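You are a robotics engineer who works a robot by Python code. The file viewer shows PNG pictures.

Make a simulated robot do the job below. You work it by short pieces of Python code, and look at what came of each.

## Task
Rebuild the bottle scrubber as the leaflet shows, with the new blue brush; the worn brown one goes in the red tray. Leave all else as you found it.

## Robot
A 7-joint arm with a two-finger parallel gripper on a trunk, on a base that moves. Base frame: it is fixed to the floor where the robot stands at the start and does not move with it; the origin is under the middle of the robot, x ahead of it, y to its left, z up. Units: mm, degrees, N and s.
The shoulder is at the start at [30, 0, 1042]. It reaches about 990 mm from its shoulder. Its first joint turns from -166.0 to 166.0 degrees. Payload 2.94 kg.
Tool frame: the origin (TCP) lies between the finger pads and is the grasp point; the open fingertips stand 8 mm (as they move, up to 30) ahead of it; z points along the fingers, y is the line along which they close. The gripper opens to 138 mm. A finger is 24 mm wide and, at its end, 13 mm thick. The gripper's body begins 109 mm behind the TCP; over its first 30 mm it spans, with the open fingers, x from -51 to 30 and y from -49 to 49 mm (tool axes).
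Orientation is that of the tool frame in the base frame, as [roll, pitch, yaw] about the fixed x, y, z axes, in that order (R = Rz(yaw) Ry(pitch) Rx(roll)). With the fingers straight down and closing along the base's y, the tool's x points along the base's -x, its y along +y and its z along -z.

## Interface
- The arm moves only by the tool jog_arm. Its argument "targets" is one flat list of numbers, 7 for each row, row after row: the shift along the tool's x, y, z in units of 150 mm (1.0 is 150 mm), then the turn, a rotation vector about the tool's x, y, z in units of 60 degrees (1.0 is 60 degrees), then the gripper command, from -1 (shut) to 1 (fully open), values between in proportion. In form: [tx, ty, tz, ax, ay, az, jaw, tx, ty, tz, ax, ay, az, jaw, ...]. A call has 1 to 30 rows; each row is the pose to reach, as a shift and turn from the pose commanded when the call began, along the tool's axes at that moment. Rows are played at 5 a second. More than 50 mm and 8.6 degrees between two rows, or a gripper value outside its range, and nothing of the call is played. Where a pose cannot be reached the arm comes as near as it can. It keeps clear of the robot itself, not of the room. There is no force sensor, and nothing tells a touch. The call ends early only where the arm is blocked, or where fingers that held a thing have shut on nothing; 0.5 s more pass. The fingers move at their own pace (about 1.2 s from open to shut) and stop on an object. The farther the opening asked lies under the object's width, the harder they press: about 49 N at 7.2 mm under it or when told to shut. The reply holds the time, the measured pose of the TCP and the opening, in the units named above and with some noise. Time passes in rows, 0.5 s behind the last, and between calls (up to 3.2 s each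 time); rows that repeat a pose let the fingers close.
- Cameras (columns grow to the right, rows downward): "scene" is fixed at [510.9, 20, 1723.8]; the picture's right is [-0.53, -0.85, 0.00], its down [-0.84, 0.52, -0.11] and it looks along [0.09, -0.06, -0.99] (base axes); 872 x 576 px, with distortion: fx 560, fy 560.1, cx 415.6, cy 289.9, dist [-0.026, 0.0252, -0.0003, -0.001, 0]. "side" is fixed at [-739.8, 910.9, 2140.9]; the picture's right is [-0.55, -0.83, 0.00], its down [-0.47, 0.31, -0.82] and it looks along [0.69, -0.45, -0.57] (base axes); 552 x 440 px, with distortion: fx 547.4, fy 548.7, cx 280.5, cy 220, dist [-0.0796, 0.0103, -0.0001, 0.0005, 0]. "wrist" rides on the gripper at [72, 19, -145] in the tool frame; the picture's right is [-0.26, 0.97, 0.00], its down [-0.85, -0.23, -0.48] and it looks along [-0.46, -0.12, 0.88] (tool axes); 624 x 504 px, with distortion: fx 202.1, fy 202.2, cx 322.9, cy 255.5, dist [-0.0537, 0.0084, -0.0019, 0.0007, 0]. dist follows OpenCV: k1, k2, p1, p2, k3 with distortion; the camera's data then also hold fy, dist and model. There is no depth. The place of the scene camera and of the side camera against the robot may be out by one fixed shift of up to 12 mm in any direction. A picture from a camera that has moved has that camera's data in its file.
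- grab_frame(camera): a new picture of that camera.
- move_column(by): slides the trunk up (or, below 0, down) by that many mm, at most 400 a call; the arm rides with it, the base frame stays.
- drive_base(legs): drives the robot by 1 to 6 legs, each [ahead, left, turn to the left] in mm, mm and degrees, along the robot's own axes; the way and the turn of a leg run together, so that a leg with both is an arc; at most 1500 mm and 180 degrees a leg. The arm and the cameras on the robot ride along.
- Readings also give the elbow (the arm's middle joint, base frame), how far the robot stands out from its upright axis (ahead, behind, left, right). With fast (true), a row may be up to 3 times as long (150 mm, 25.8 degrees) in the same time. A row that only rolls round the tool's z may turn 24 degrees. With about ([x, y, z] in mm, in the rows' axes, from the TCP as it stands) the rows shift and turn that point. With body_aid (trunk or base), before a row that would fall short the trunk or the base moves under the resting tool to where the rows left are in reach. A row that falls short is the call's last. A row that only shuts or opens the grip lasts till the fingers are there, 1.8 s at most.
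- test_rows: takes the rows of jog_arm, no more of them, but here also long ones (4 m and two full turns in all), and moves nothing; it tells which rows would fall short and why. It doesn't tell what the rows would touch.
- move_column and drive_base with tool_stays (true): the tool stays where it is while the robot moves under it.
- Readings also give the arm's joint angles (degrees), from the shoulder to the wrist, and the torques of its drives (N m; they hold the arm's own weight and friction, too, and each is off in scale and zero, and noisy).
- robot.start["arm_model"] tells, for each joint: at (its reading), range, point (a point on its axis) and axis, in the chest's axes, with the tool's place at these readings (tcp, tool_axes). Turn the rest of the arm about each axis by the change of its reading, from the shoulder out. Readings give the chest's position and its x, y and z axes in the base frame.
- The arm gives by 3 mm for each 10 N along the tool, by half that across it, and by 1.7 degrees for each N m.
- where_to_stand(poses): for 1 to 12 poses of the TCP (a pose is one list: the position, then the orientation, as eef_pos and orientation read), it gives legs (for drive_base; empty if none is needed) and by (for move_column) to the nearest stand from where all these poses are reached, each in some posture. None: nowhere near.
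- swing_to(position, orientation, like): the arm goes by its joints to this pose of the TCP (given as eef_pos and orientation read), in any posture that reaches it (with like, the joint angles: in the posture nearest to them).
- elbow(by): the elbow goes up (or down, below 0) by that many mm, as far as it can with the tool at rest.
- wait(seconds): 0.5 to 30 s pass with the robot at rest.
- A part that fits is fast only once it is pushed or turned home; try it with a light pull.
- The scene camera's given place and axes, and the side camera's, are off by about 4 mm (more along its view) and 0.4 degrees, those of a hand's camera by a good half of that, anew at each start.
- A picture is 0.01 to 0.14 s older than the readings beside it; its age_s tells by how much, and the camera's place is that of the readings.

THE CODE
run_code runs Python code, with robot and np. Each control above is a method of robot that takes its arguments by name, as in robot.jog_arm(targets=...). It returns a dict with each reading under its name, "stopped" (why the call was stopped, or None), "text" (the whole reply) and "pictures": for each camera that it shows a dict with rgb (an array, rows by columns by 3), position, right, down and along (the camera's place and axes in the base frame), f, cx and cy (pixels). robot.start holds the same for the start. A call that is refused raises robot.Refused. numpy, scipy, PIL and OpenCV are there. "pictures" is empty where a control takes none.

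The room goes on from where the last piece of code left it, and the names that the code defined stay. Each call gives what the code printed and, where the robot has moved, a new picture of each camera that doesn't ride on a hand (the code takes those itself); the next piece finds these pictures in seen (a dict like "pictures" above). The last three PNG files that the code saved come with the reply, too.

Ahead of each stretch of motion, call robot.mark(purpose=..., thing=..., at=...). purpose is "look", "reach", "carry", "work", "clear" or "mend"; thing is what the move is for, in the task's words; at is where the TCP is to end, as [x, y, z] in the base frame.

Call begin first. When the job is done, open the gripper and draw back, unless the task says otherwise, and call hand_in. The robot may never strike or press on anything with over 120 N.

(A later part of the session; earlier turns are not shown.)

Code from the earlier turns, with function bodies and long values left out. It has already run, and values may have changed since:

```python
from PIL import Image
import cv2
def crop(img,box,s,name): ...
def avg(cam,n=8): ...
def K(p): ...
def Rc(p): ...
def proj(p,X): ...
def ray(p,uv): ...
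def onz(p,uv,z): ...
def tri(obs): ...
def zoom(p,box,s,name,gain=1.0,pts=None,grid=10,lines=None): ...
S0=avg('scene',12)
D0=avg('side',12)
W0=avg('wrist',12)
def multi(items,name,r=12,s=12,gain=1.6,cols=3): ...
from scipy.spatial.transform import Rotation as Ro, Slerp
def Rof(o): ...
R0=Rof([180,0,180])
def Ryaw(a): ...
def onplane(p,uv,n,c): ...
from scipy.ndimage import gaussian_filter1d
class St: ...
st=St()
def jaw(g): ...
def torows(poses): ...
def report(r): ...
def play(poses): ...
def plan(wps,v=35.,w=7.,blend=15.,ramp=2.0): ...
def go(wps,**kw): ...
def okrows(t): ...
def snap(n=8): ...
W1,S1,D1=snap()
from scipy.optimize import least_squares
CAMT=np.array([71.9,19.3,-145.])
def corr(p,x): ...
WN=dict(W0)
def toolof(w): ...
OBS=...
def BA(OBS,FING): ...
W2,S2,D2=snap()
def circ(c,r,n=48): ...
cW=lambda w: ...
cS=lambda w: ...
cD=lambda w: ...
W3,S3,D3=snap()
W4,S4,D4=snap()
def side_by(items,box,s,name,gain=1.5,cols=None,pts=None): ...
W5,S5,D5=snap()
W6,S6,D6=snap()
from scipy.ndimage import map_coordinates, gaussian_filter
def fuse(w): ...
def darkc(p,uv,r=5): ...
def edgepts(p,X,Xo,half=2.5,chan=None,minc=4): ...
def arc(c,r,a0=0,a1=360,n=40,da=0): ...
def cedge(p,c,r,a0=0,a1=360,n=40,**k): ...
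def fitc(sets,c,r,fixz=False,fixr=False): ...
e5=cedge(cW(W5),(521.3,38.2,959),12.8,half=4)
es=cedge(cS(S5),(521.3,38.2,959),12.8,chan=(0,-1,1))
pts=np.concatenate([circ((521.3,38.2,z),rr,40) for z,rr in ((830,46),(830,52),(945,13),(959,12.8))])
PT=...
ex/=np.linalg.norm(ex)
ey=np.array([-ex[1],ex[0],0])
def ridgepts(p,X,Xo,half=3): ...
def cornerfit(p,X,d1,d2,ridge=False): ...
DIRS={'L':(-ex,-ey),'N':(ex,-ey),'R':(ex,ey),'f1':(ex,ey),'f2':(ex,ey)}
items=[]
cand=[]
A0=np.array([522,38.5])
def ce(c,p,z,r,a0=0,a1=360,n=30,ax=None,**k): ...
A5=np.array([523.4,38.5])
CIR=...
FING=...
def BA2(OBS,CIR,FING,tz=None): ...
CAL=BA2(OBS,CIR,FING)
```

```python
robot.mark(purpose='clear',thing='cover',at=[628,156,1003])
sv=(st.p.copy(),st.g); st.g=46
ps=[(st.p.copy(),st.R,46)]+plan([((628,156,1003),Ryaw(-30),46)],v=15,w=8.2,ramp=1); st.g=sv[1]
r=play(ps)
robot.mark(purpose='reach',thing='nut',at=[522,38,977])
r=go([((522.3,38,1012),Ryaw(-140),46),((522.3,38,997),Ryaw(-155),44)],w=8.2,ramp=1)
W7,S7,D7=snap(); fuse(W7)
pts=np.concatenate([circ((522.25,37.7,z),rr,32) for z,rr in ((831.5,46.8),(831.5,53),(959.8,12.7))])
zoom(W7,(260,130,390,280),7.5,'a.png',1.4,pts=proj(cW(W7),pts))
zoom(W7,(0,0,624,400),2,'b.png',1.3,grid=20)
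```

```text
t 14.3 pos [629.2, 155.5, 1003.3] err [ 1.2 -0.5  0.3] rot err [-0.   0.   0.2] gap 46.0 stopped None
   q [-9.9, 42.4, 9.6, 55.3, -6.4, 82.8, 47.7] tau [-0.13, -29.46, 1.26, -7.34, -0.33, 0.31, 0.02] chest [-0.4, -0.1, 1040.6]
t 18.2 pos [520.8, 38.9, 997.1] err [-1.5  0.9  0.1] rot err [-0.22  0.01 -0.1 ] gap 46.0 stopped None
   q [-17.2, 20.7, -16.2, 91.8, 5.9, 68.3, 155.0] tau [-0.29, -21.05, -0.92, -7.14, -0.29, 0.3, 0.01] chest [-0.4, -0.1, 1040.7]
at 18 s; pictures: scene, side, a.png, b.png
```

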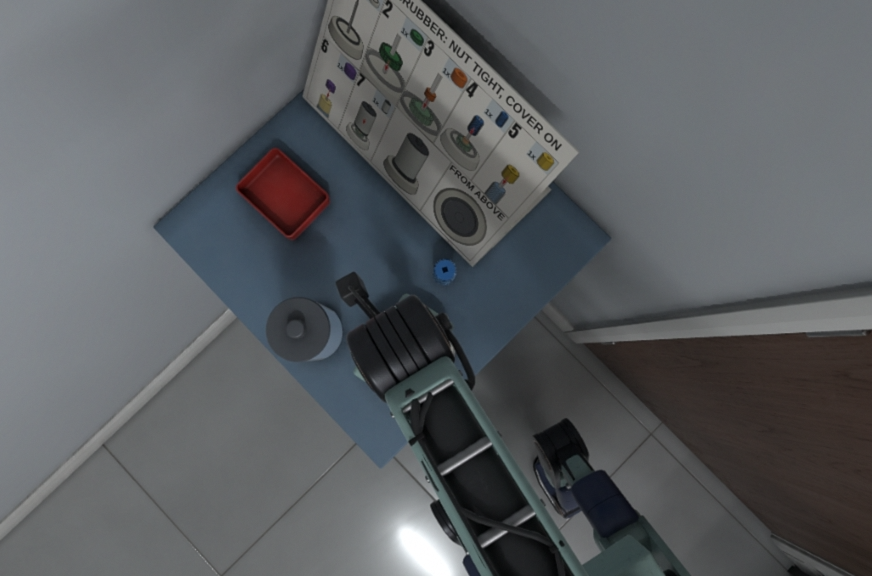

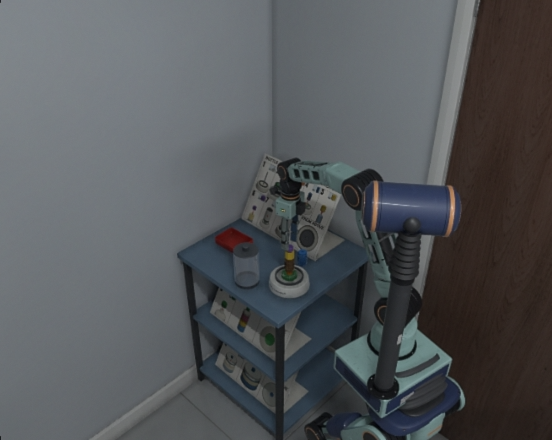

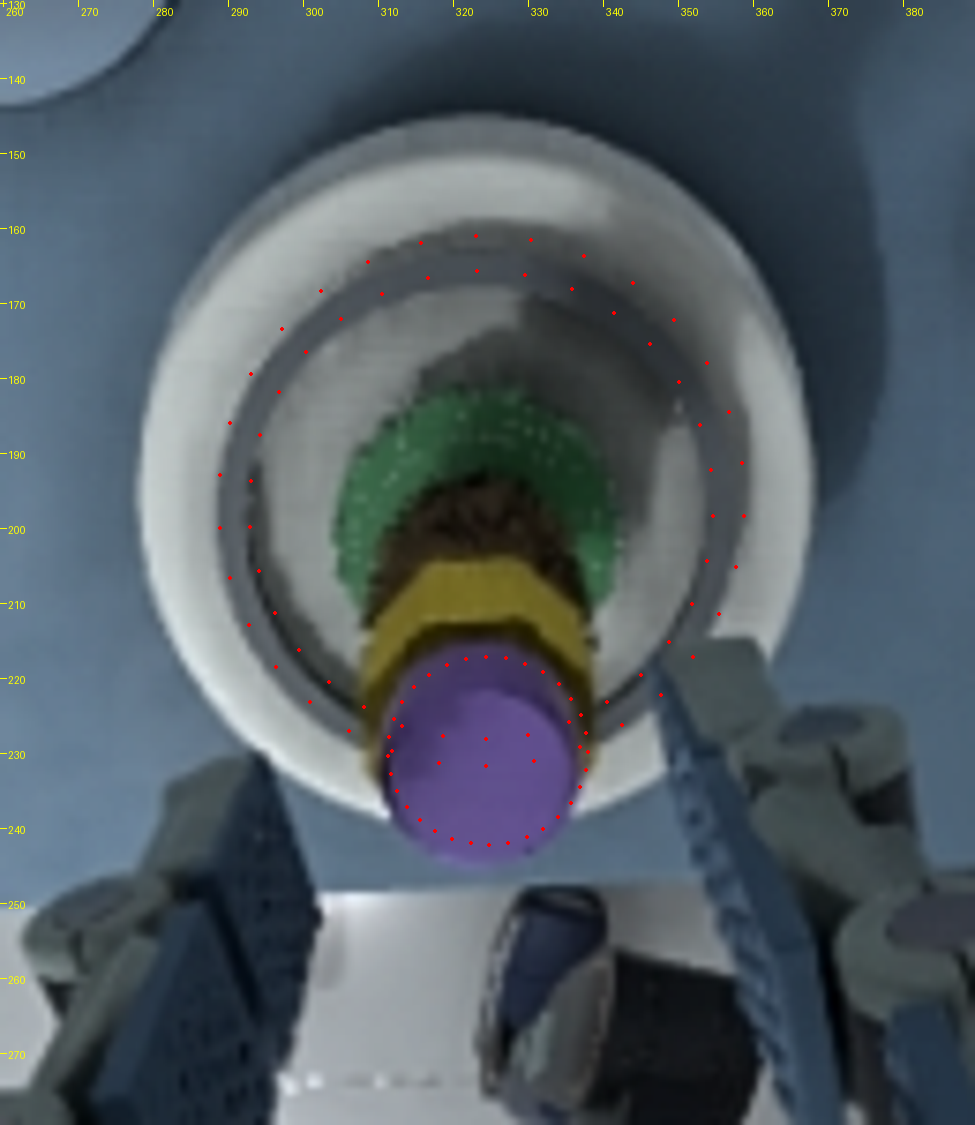

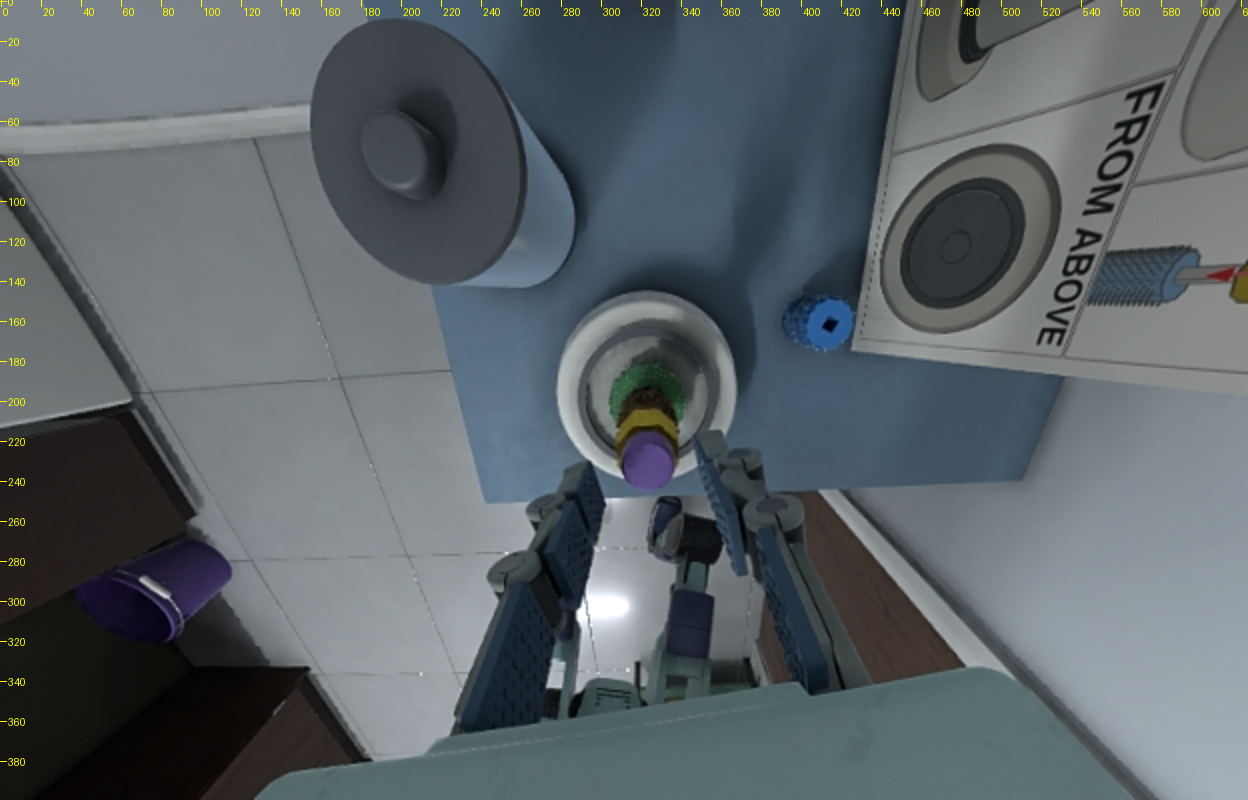

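```python
PT={'L':(931.39,302.91,778.08),'N':(380.8,179.93,778.17),'R':(500.42,-355.33,778.06),'f1':(252.93,863.24,0),'f2':(-72.08,-442.3,0)}
items=[]
for k in ('N','R','f1'):
    uv=cornerfit(cW(W7),PT[k],*DIRS[k],ridge=k[0]=='f'); print(k,proj(cW(W7),PT[k])[0],uv)
    if uv is not None: OBS[k].append(('W',W7,uv)); items.append((W7,uv))
OBS['blue'].append(('W',W7,darkc(W7,(414.5,162))))
print(OBS['blue'][-1][2],proj(cW(W7),(598.58,-75.96,839.96)))
A7=np.array([519.2,37.5])
CIR['nut'][2].append(ce('W',W7,959.8,12.7,135,245,20,ax=A7,chan=(.5,-1,.5),half=2))
CIR['ringo'][2]+= [ce('W',W7,831.5,53,95,150,12,ax=A7,half=2),ce('W',W7,831.5,53,250,285,12,ax=A7,half=2)]
CIR['lid'][2]=CIR['lid'][2][:2]
CAL=BA2(OBS,CIR,FING)
zoom(W7,(260,130,390,280),7.5,'a.png',1.4,pts=np.concatenate([CIR['nut'][2][-1][2],CIR['ringo'][2][-1][2],CIR['ringo'][2][-2][2]]))
```

```text
N [242.26 250.51] [242.09 251.71]
R [511.08 239.14] [510.93 239.9 ]
f1 [169.2  188.38] [169.66 188.7 ]
[414.55 161.98] [[415.19 160.17]]
L [930.25 302.99 778.93] [0.49 1.02 0.67 0.18 0.11 0.16 0.29 0.91]
N [380.05 180.08 779.  ] [0.03 0.95 2.23 0.52 0.61 0.57 0.13]
R [ 499.64 -355.14  778.96] [0.15 0.75 0.93 0.85 0.76 0.22 0.52 0.62 1.  ]
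blue [597.68 -75.6  840.97] [0.4  0.12 0.34 0.07 0.11 0.32 0.83 0.23]
f1 [252.02 863.24  -0.09] [0.54 0.85 0.3  0.69 0.55 0.14 0.2  0.64]
f2 [ -73.12 -442.65   -0.09] [0.23 0.68 0.52 0.27 0.22]
lt [ 615.79 -271.57 1043.72] [0.72 0.35 0.64]
lid 971.4 45.69 [0.19 0.27]
ringo 832.6 52.95 [0.49 0.1  0.25 0.09 0.24 0.15 0.93]
ringi 832.6 46.78 [0.18 0.41]
nut 960.6 12.72 [0.22 0.12 0.09 0.29]
fing [1.52 0.33 1.85 2.88 0.7  2.51 0.9  0.07 1.58 0.63 0.72 0.26] 
extra [778.97  11.47   6.83  27.34  28.19  29.96] axis [521.27  37.95] 
 {'S': array([-10.73,   3.16,   8.07,  -0.08,  -0.04,   0.18]), 'D': array([-2.72,  5.85,  2.01,  0.09, -0.14, -0.02]), 'W': array([-0.03,  1.41,  2.03,  0.07, -0.04,  0.24])}
[[-0.07 -0.21 -0.13  0.    0.01  0.04]
 [ 0.29 -0.02  0.    0.   -0.01  0.03]
 [ 0.06  0.12  0.12 -0.01 -0.04  0.01]
 [ 0.06  0.24  0.07  0.02 -0.03 -0.  ]
 [ 0.07 -0.19 -0.39 -0.03  0.02 -0.03]
 [-0.5  -0.16 -0.3  -0.02  0.03 -0.01]
 [ 0.21 -0.88  0.08 -0.02  0.01 -0.02]
 [-0.01 -0.   -0.   -0.    0.   -0.  ]]
at 18 s; pictures: a.png
```

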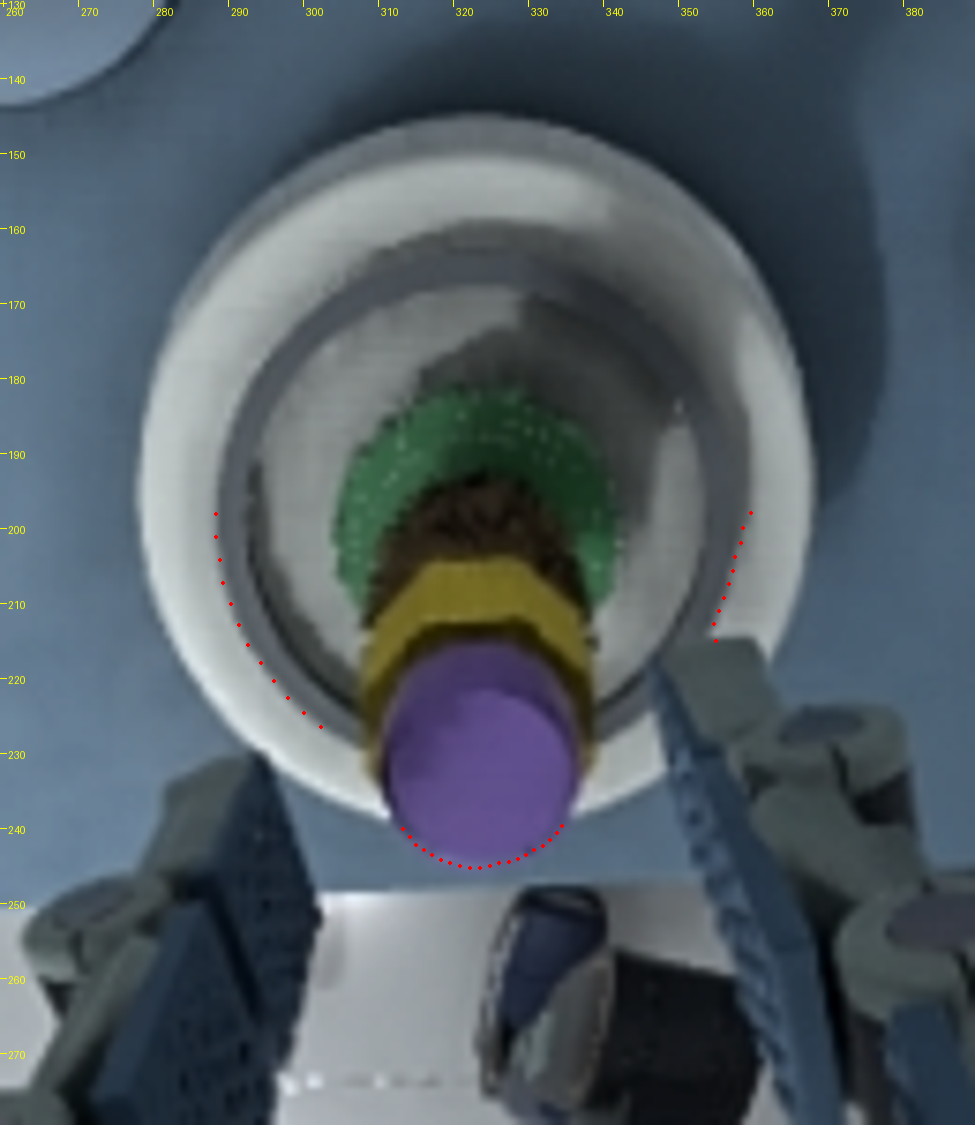

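```python
A0=np.array([521.3,38.0])
robot.mark(purpose='reach',thing='nut',at=[521.5,38,978.5])
ps=plan([((521.9,37.3,978.5),None,40)],v=10,ramp=1.5); ps.append((ps[-1][0],ps[-1][1],0))
r=play(ps)
W8,S8,D8=snap(); fuse(W8)
robot.mark(purpose='work',thing='nut',at=[521.5,38,978.5])
r=play([(st.p.copy(),Ryaw(a),0) for a in (-152,-146,-138,-130)])
W9,S9,D9=snap(); fuse(W9)
def top(p,c,z,half=25,s=12):
    """view from above on plane z: x up, y left"""
    n=int(2*half*s); u=(np.arange(n)+.5)/s-half; U,V=np.meshgrid(u,u)
    X=np.c_[(c[0]-V).ravel(),(c[1]-U).ravel(),np.full(n*n,z)]; q=proj(p,X).astype(np.float32)
    return cv2.remap(p['rgbf'].astype(np.float32),q[:,0].reshape(n,n),q[:,1].reshape(n,n),cv2.INTER_CUBIC)
def savetops(ims,name,gain=1.5,cols=None):
    out=[]
    for a in ims:
        a=np.clip(a*gain,0,255).astype(np.uint8).copy(); n=a.shape[0]; a[n//2,::4]=(255,0,0); a[::4,n//2]=(255,0,0); out.append(a)
    cols=cols or len(out)
    while len(out)%cols: out.append(out[0]*0)
    Image.fromarray(np.vstack([np.hstack(out[i:i+cols]) for i in range(0,len(out),cols)])).save(name)
side_by([W8,W9],(270,130,380,280),6.5,'a.png')
savetops([top(cW(w),A0,917) for w in (W8,W9)],'b.png')
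side_by([D8,D9],(260,215,320,305),10,'c.png')
```

```text
t 20.1 pos [522.4, 38.6, 979.1] err [0.5 1.3 0.6] rot err [-0.22  0.01 -0.1 ] gap 25.7 stopped None
   q [-17.1, 21.7, -16.1, 93.5, 6.2, 65.7, 154.6] tau [0.55, -21.59, -0.9, -6.47, -0.35, 0.26, 0.04] chest [-0.5, -0.1, 1040.7]
t 21.3 pos [521.7, 37.8, 978.3] err [-0.2  0.5 -0.2] rot err [-0.06 -0.08 -0.3 ] gap 25.7 stopped None
   q [-13.8, 21.3, -11.9, 93.7, 4.6, 65.4, 131.0] tau [0.38, -19.95, -0.9, -6.74, -0.86, -0.18, -0.11] chest [-0.8, -0.1, 1040.7]
at 21 s; pictures: scene, side, a.png, b.png, c.png
```

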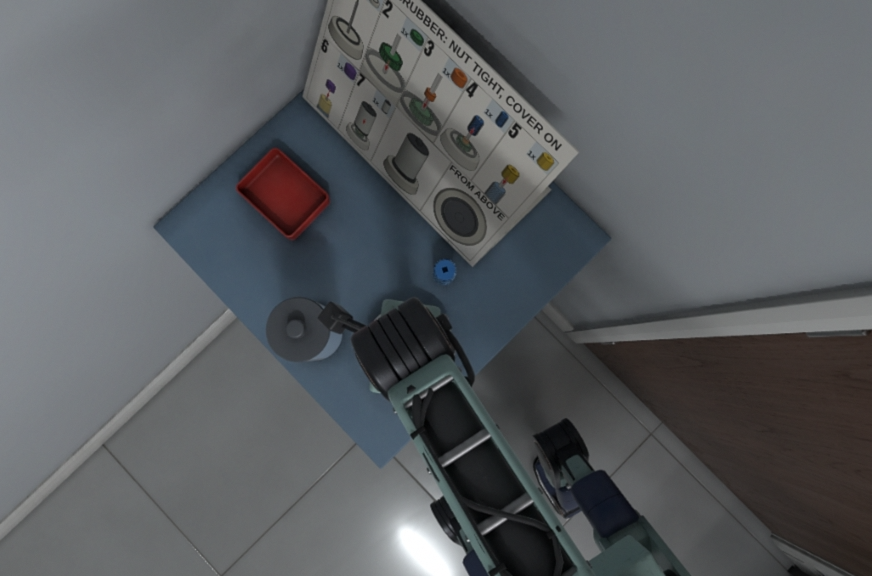

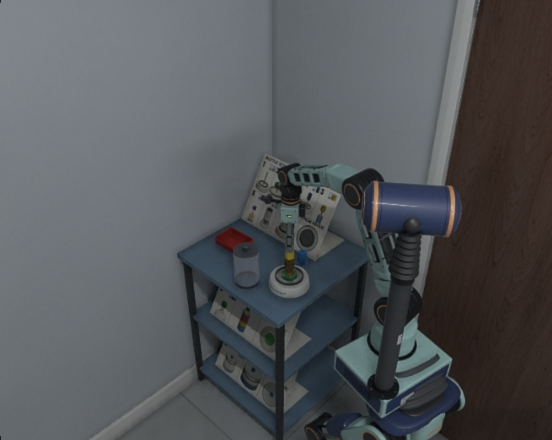

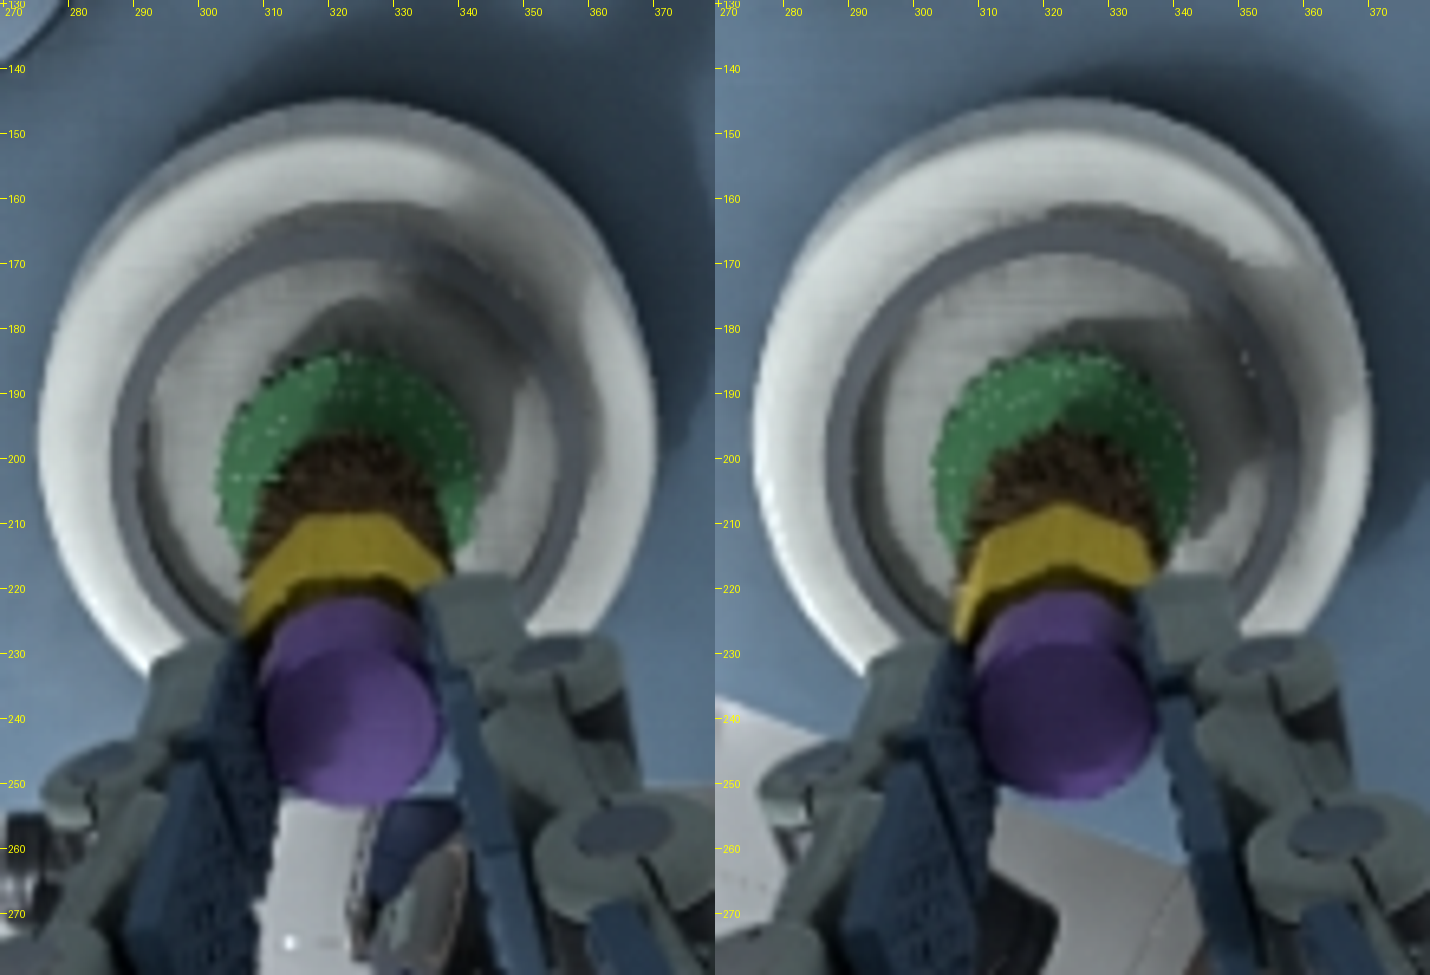

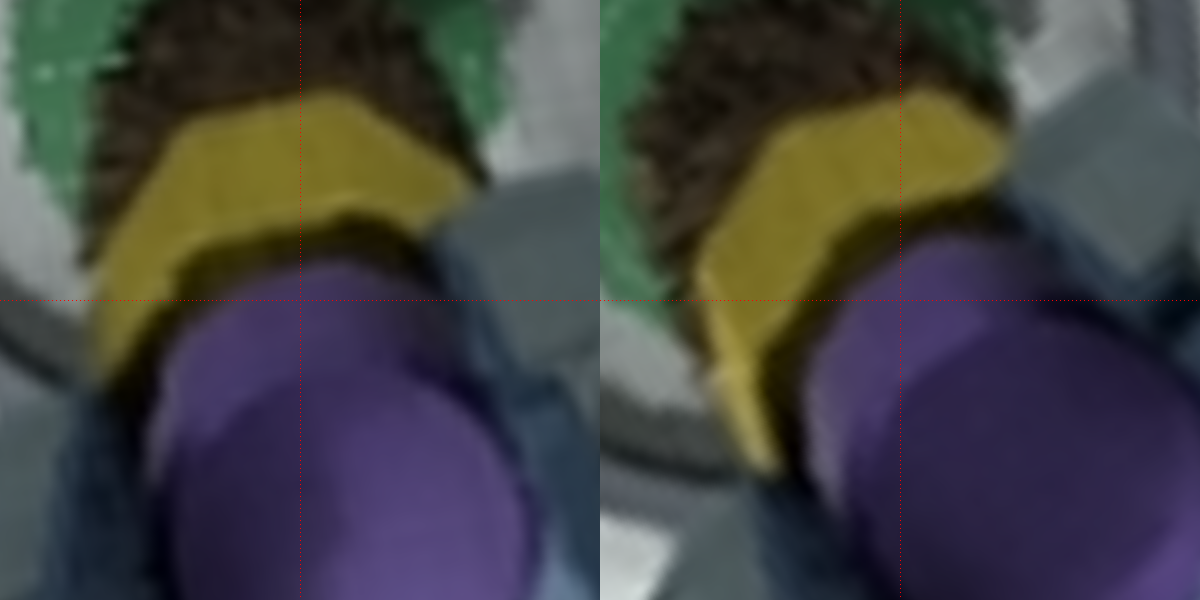

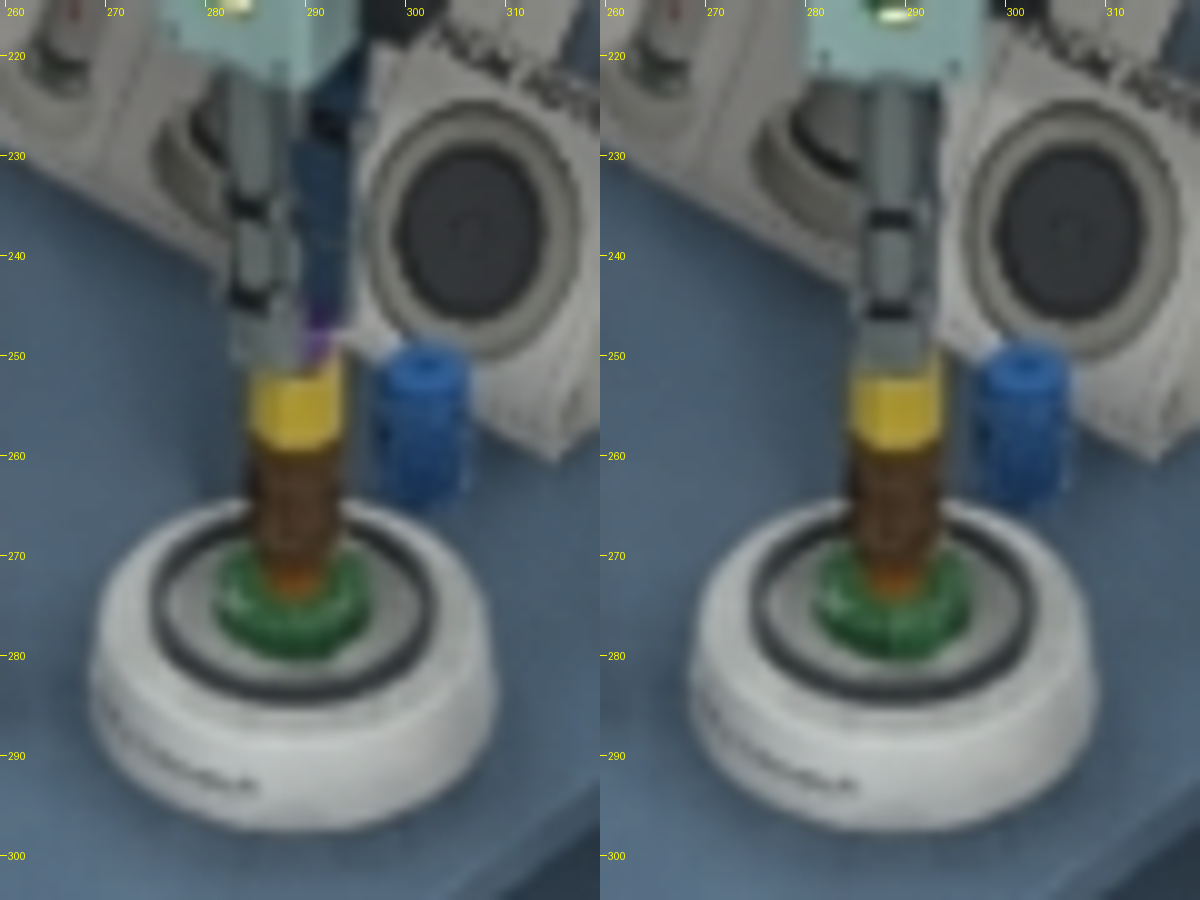

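```python
robot.mark(purpose='work',thing='nut',at=[521.5,38,980])
r=go([((521.3,38.2,980.2),Ryaw(20),0)],w=8.3,ramp=1)
W10,S10,D10=snap(); fuse(W10)
side_by([W9,W10],(285,170,365,270),9,'a.png')
side_by([D9,D10],(260,215,320,305),10,'c.png')
```

```text
t 25.8 pos [521.5, 37.6, 978.7] err [ 0.2 -0.6 -1.5] rot err [0.19 0.07 0.2 ] gap 25.7 stopped None
   q [7.2, 21.5, 14.8, 93.6, -5.7, 65.8, -11.1] tau [0.62, -22.16, 0.59, -7.64, -0.76, -0.54, 0.08] chest [-0.7, -0.1, 1040.4]
at 26 s; pictures: scene, side, a.png, c.png
```

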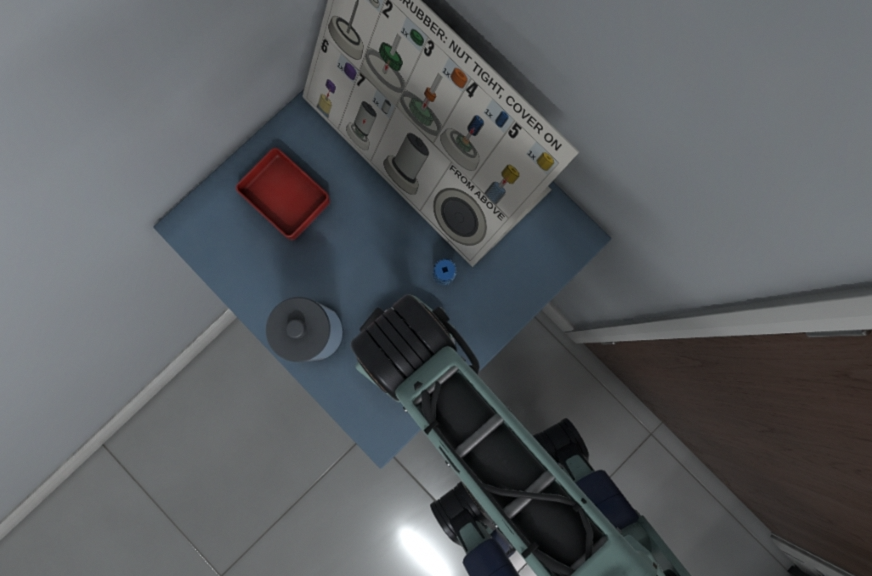

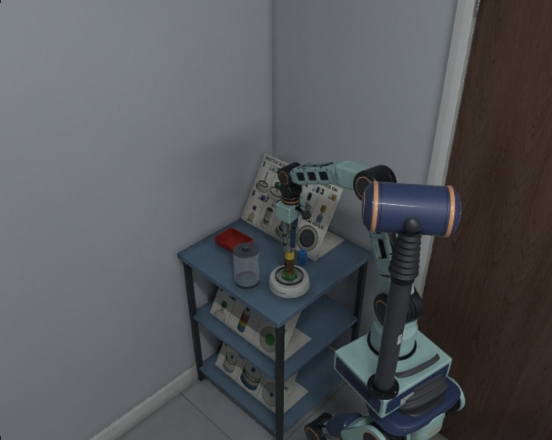

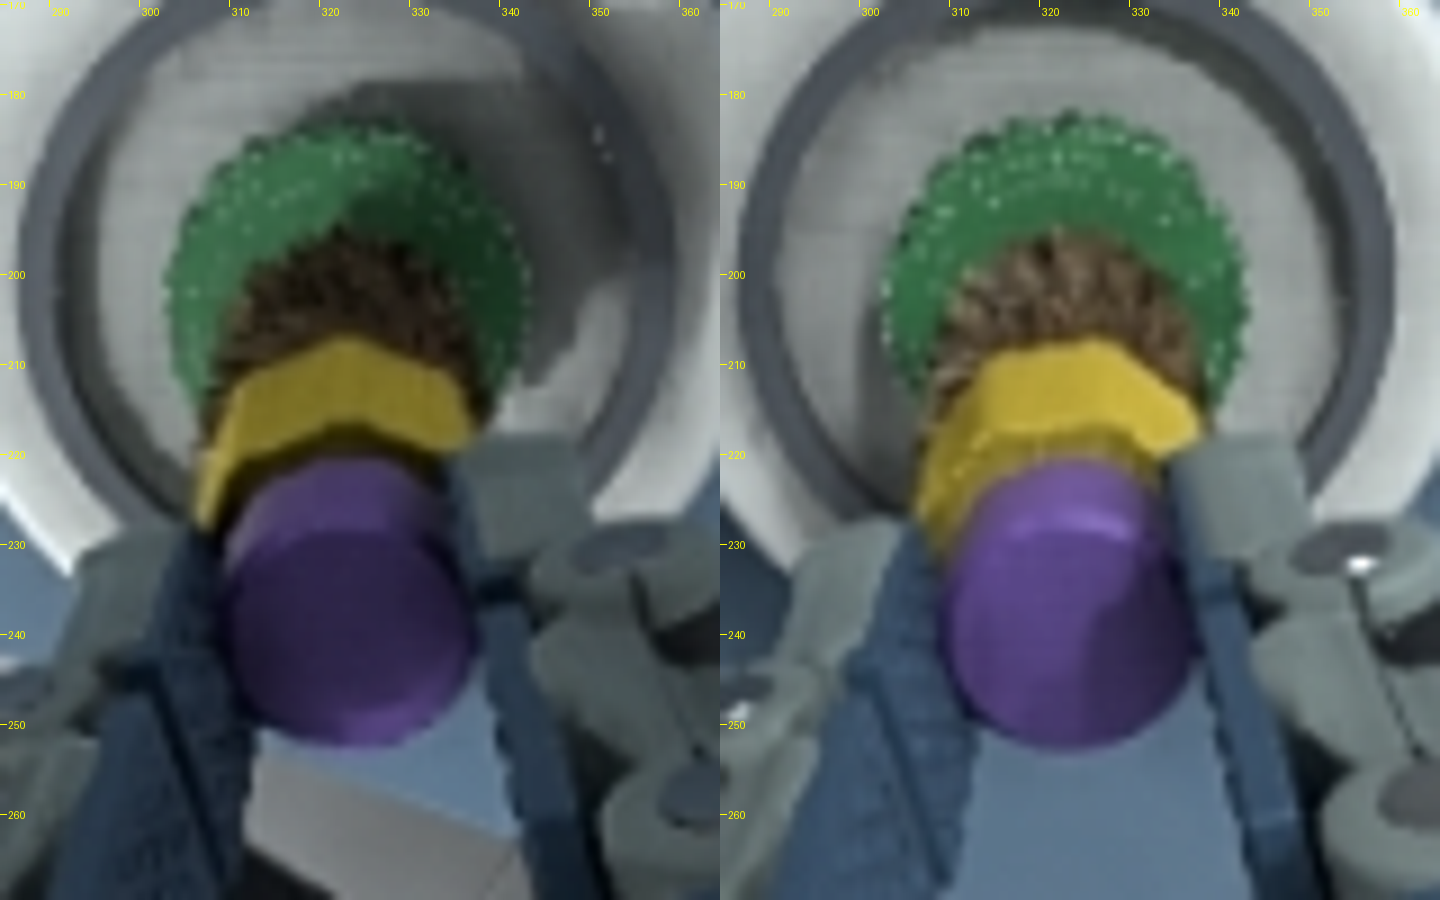

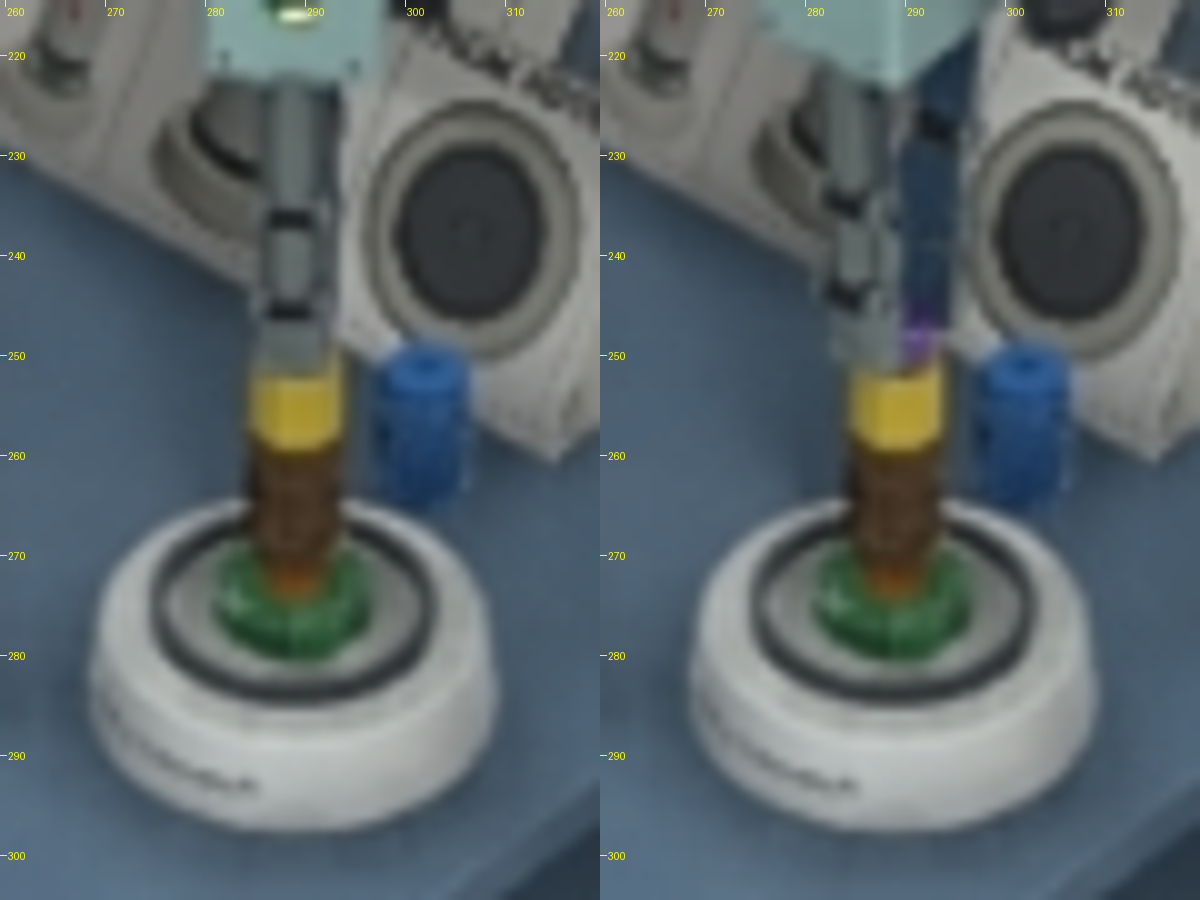

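```python
robot.mark(purpose='work',thing='nut',at=[521.3,38,982.5])
r=go([((520.9,38.2,982.5),Ryaw(170),0)],w=8.3,ramp=1)
W11,S11,D11=snap(); fuse(W11)
for w in (W8,W9,W10,W11): print(w['raw'][0],w['eef'][0])
side_by([W10,W11],(285,170,365,270),9,'a.png')
side_by([D10,D11],(260,215,320,305),10,'c.png')
```

```text
t 30.0 pos [522.0, 37.8, 978.6] err [ 1.1 -0.4 -3.9] rot err [ 0.1  -0.02 -0.2 ] gap 25.7 stopped None
   q [28.4, 26.2, 43.7, 93.8, -19.2, 67.8, -150.1] tau [-0.17, -24.46, 4.65, -8.94, -0.1, 0.45, 0.0] chest [1.1, 0.8, 1042.7]
[522.5   38.5  980.45] [522.4  38.6 979.1]
[520.59  38.58 979.17] [521.7  37.8 978.3]
[521.09  38.61 978.16] [521.5  37.6 978.7]
[521.44  39.82 980.06] [522.   37.8 978.6]
at 30 s; pictures: scene, side, a.png, c.png
```

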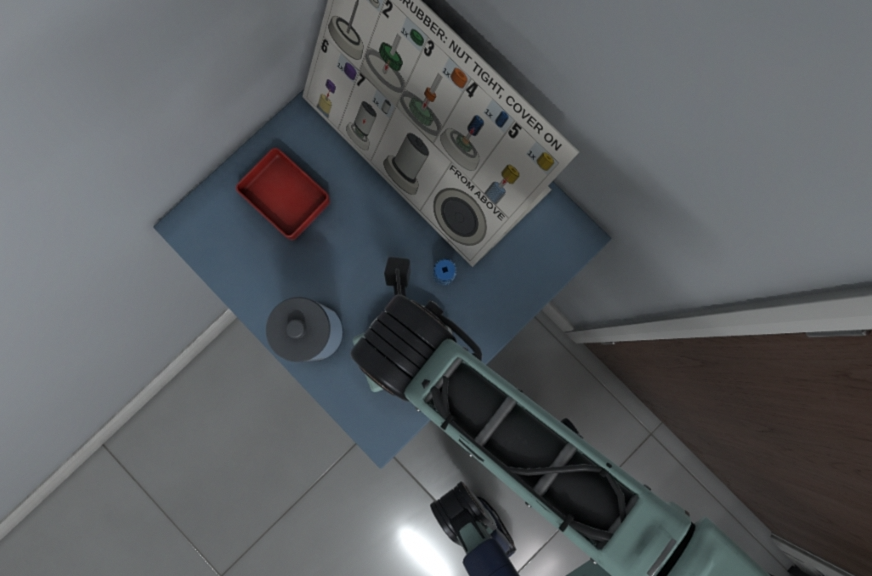

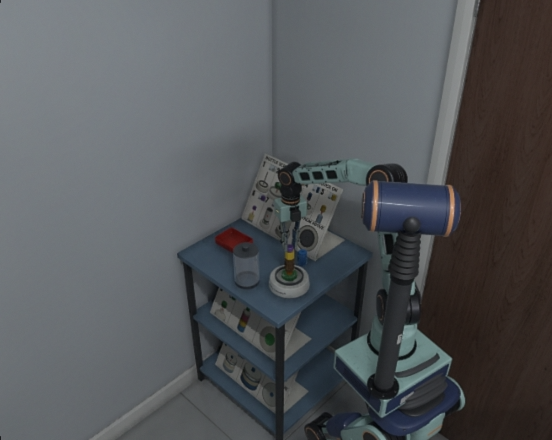

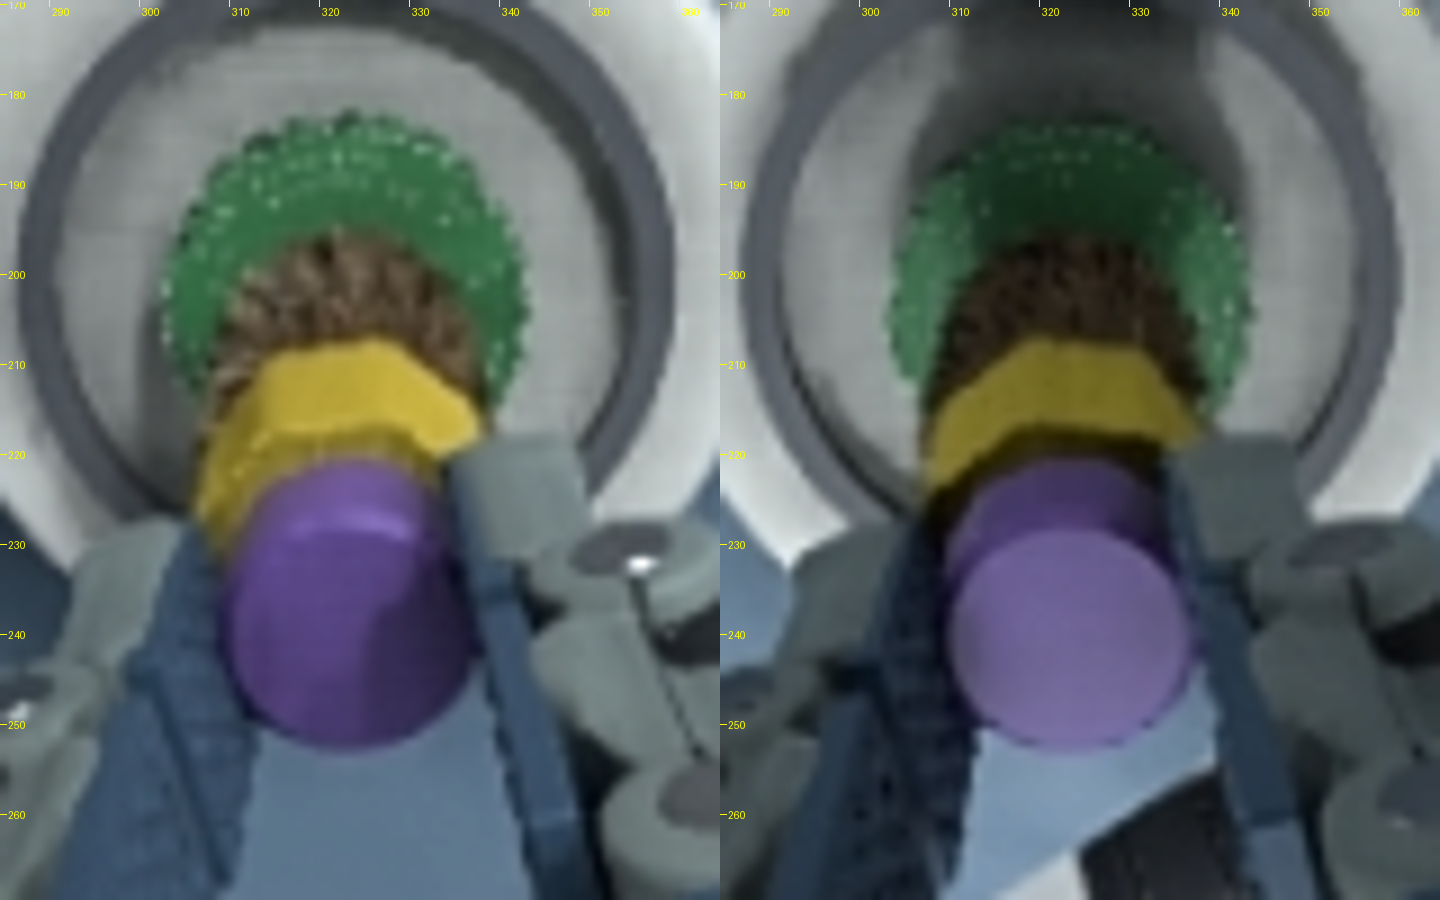

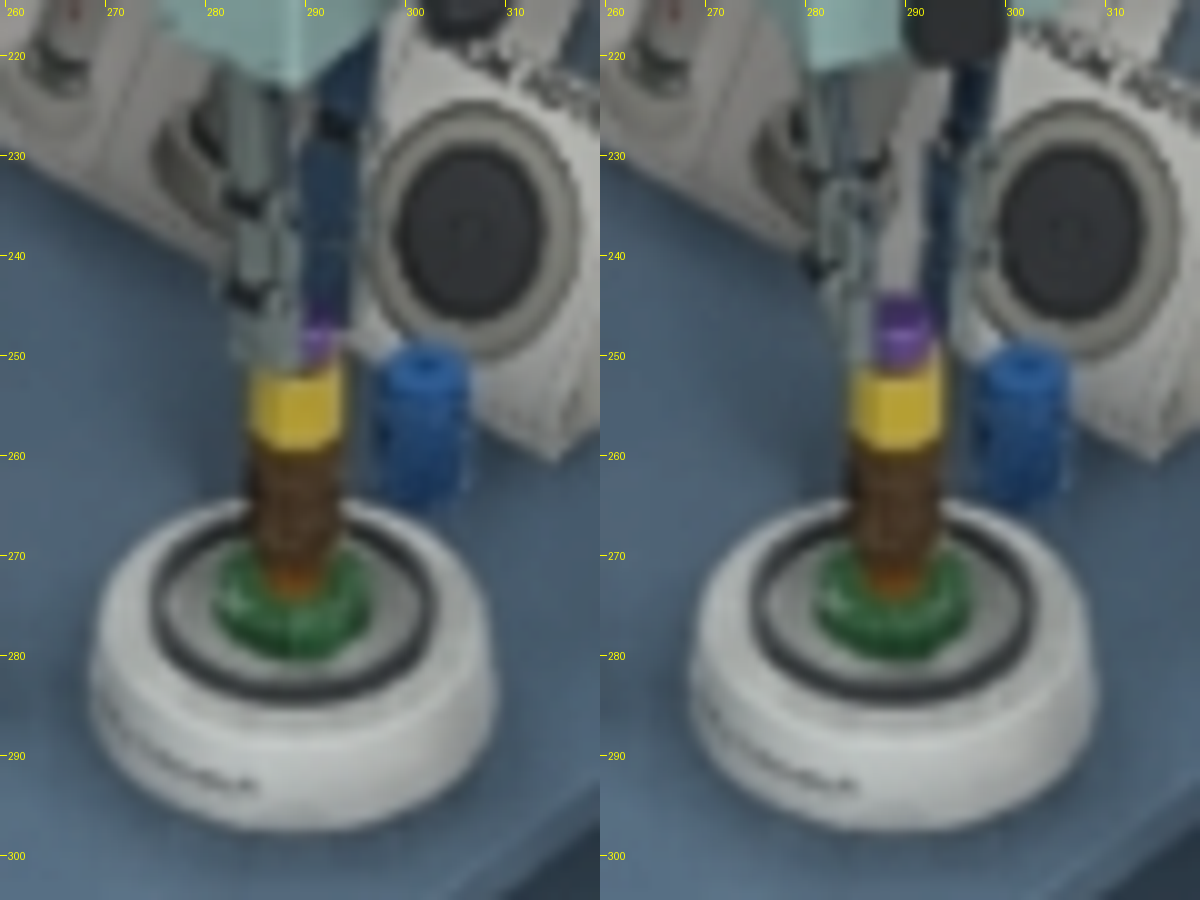

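```python
D11b=avg('side',30)
side_by([D5,D7,D10,D11b],(278,238,300,262),17,'a.png',gain=1.7)
for d in (D5,D6,D7,D11b):
    a=d['rgbf'][242:256,288:291].mean(1); print(a@np.array([.299,.587,.114]))
for w in (W8,W9,W10,W11):
    a=w['rgbf'][204:256,322:325].mean(1)@np.array([.299,.587,.114]); print(np.round(a).astype(int))
side_by([W8,W9,W10,W11],(300,200,345,260),8.5,'b.png',gain=2)
zoom(W11,(0,0,624,400),2,'c.png',1.3,grid=20)
```

```text
[100.03  96.98  80.1   60.62  59.2   61.24  65.57  57.17  53.47  54.63
  67.65  98.96  98.14  98.07]
[99.8  97.   80.33 60.68 59.49 61.04 66.17 57.08 53.38 53.94 67.84 99.2
 98.36 98.34]
[82.17 80.98 67.75 53.77 52.99 56.25 64.13 59.73 54.06 50.2  55.18 96.6
 97.16 98.08]
[ 89.04  84.18  59.85  39.88  37.87  42.23  64.32  53.93  51.96  52.34
  62.72 101.99 102.85 102.18]
[ 23  21  22  25  28  58  71  72  72  73  73  73  73  73  57  29  22  24
  40  41  42  41  42  41  39  38  35  35  35  36  36  38  38  38  39  40
  40  42  46  50  52  53  55  57  59  59  61  62  62  65  86 103]
[17 22 26 47 71 71 72 72 73 73 73 73 61 33 24 25 27 40 44 44 44 44 45 45
 42 31 29 30 29 29 30 29 29 29 29 29 28 29 29 30 29 29 31 33 35 41 41 42
 46 73 78 79]
[ 55  48  44  46  81 104 105 105 105 104 105 105 109  98  78  75  77  70
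  69  69  69  69  73  76  71  57  55  54  55  55  53  54  54  53  54  53
  52  51  52  50  48  46  44  45  44  44  45  44  45  59  76  75]
[22 20 22 31 54 65 65 66 67 66 67 67 66 42 23 23 24 38 40 40 40 40 44 46
 52 65 67 68 69 70 70 70 71 71 72 73 73 73 73 74 74 75 76 77 78 78 79 80
 79 86 98 98]
at 30 s; pictures: a.png, b.png, c.png
```

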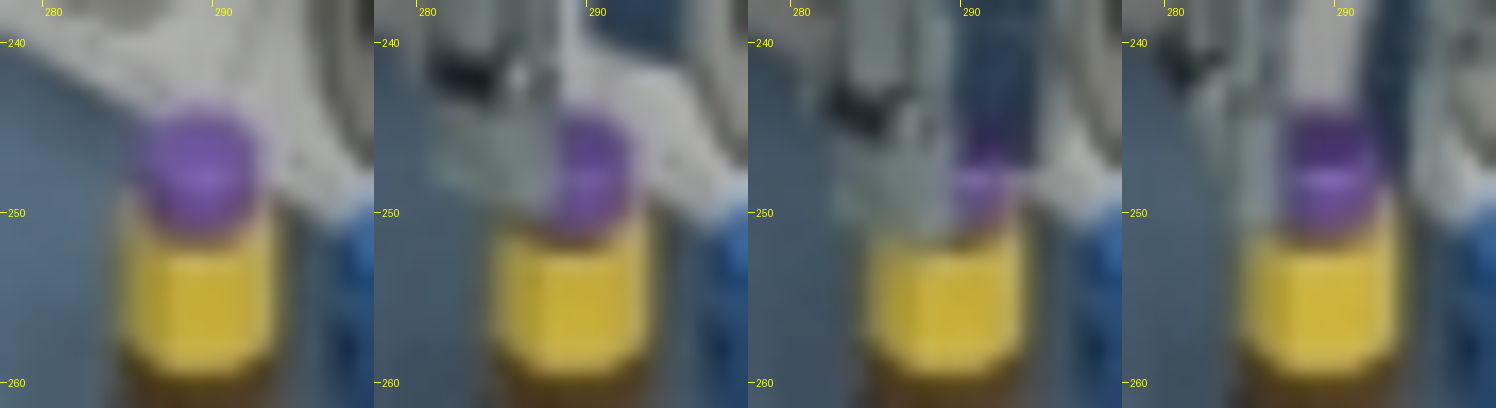

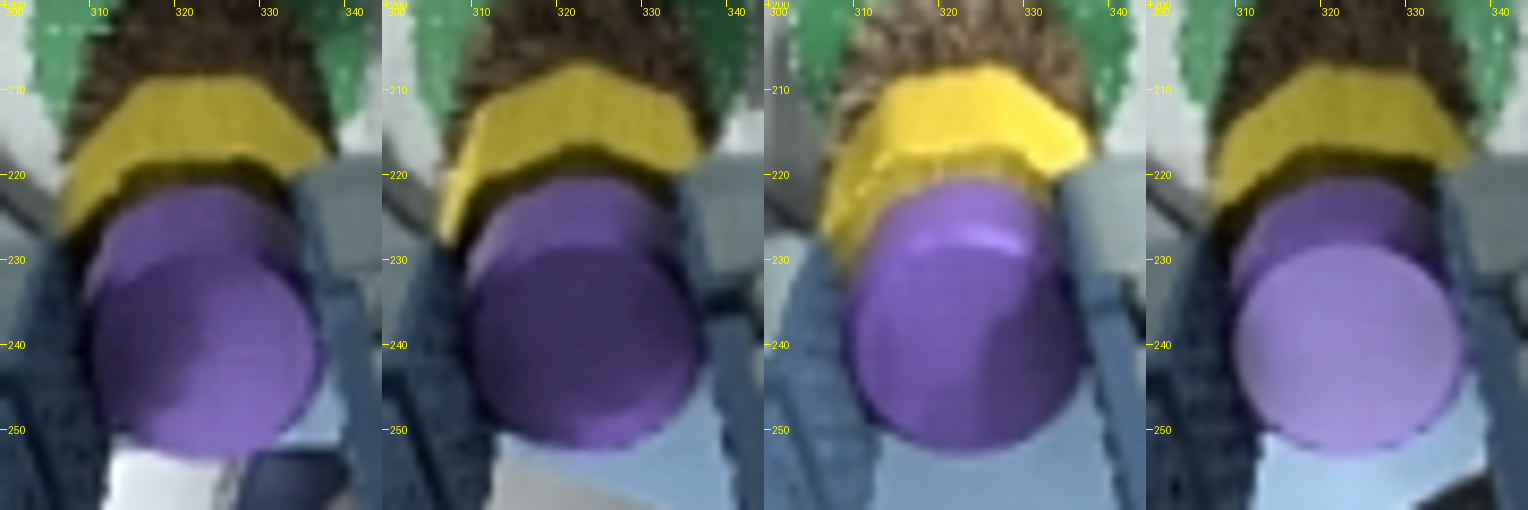

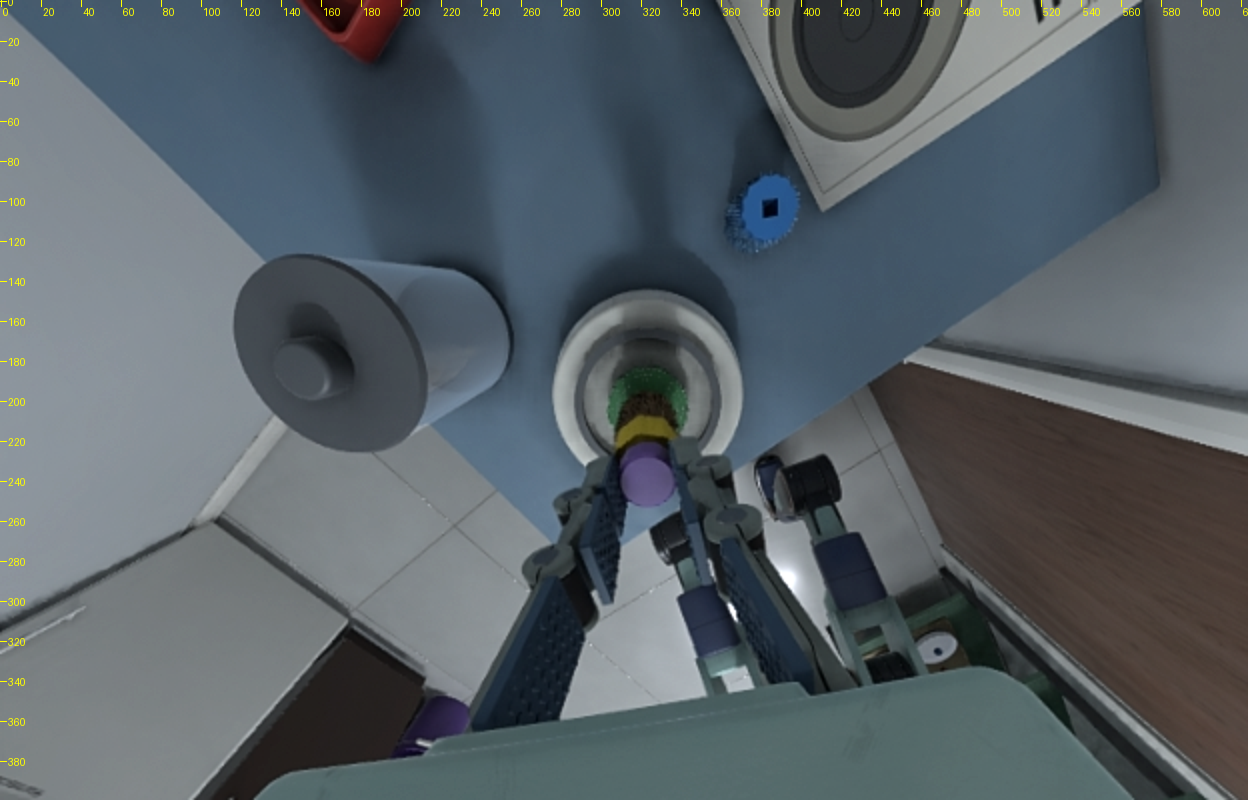

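```python
robot.mark(purpose='work',thing='nut',at=[521.3,38,987])
r=go([((520.9,38.2,987),None,0)],v=1.5,ramp=.5)
W12,S12,D12=snap(); fuse(W12); print(W12['raw'][0])
side_by([W11,W12],(285,170,365,270),9,'a.png')
side_by([D11,D12],(260,215,320,305),10,'c.png')
```

```text
t 31.0 pos [522.0, 38.0, 978.7] err [ 1.1 -0.2 -8.3] rot err [ 0.03  0.2  -0.1 ] gap 25.7 stopped None
   q [28.4, 26.1, 43.8, 93.8, -19.1, 67.9, -150.1] tau [-0.7, -33.17, 5.68, -13.45, 0.06, 0.44, 0.06] chest [1.7, 0.3, 1041.3]
[521.73  39.56 979.72]
at 31 s; pictures: scene, side, a.png, c.png
```

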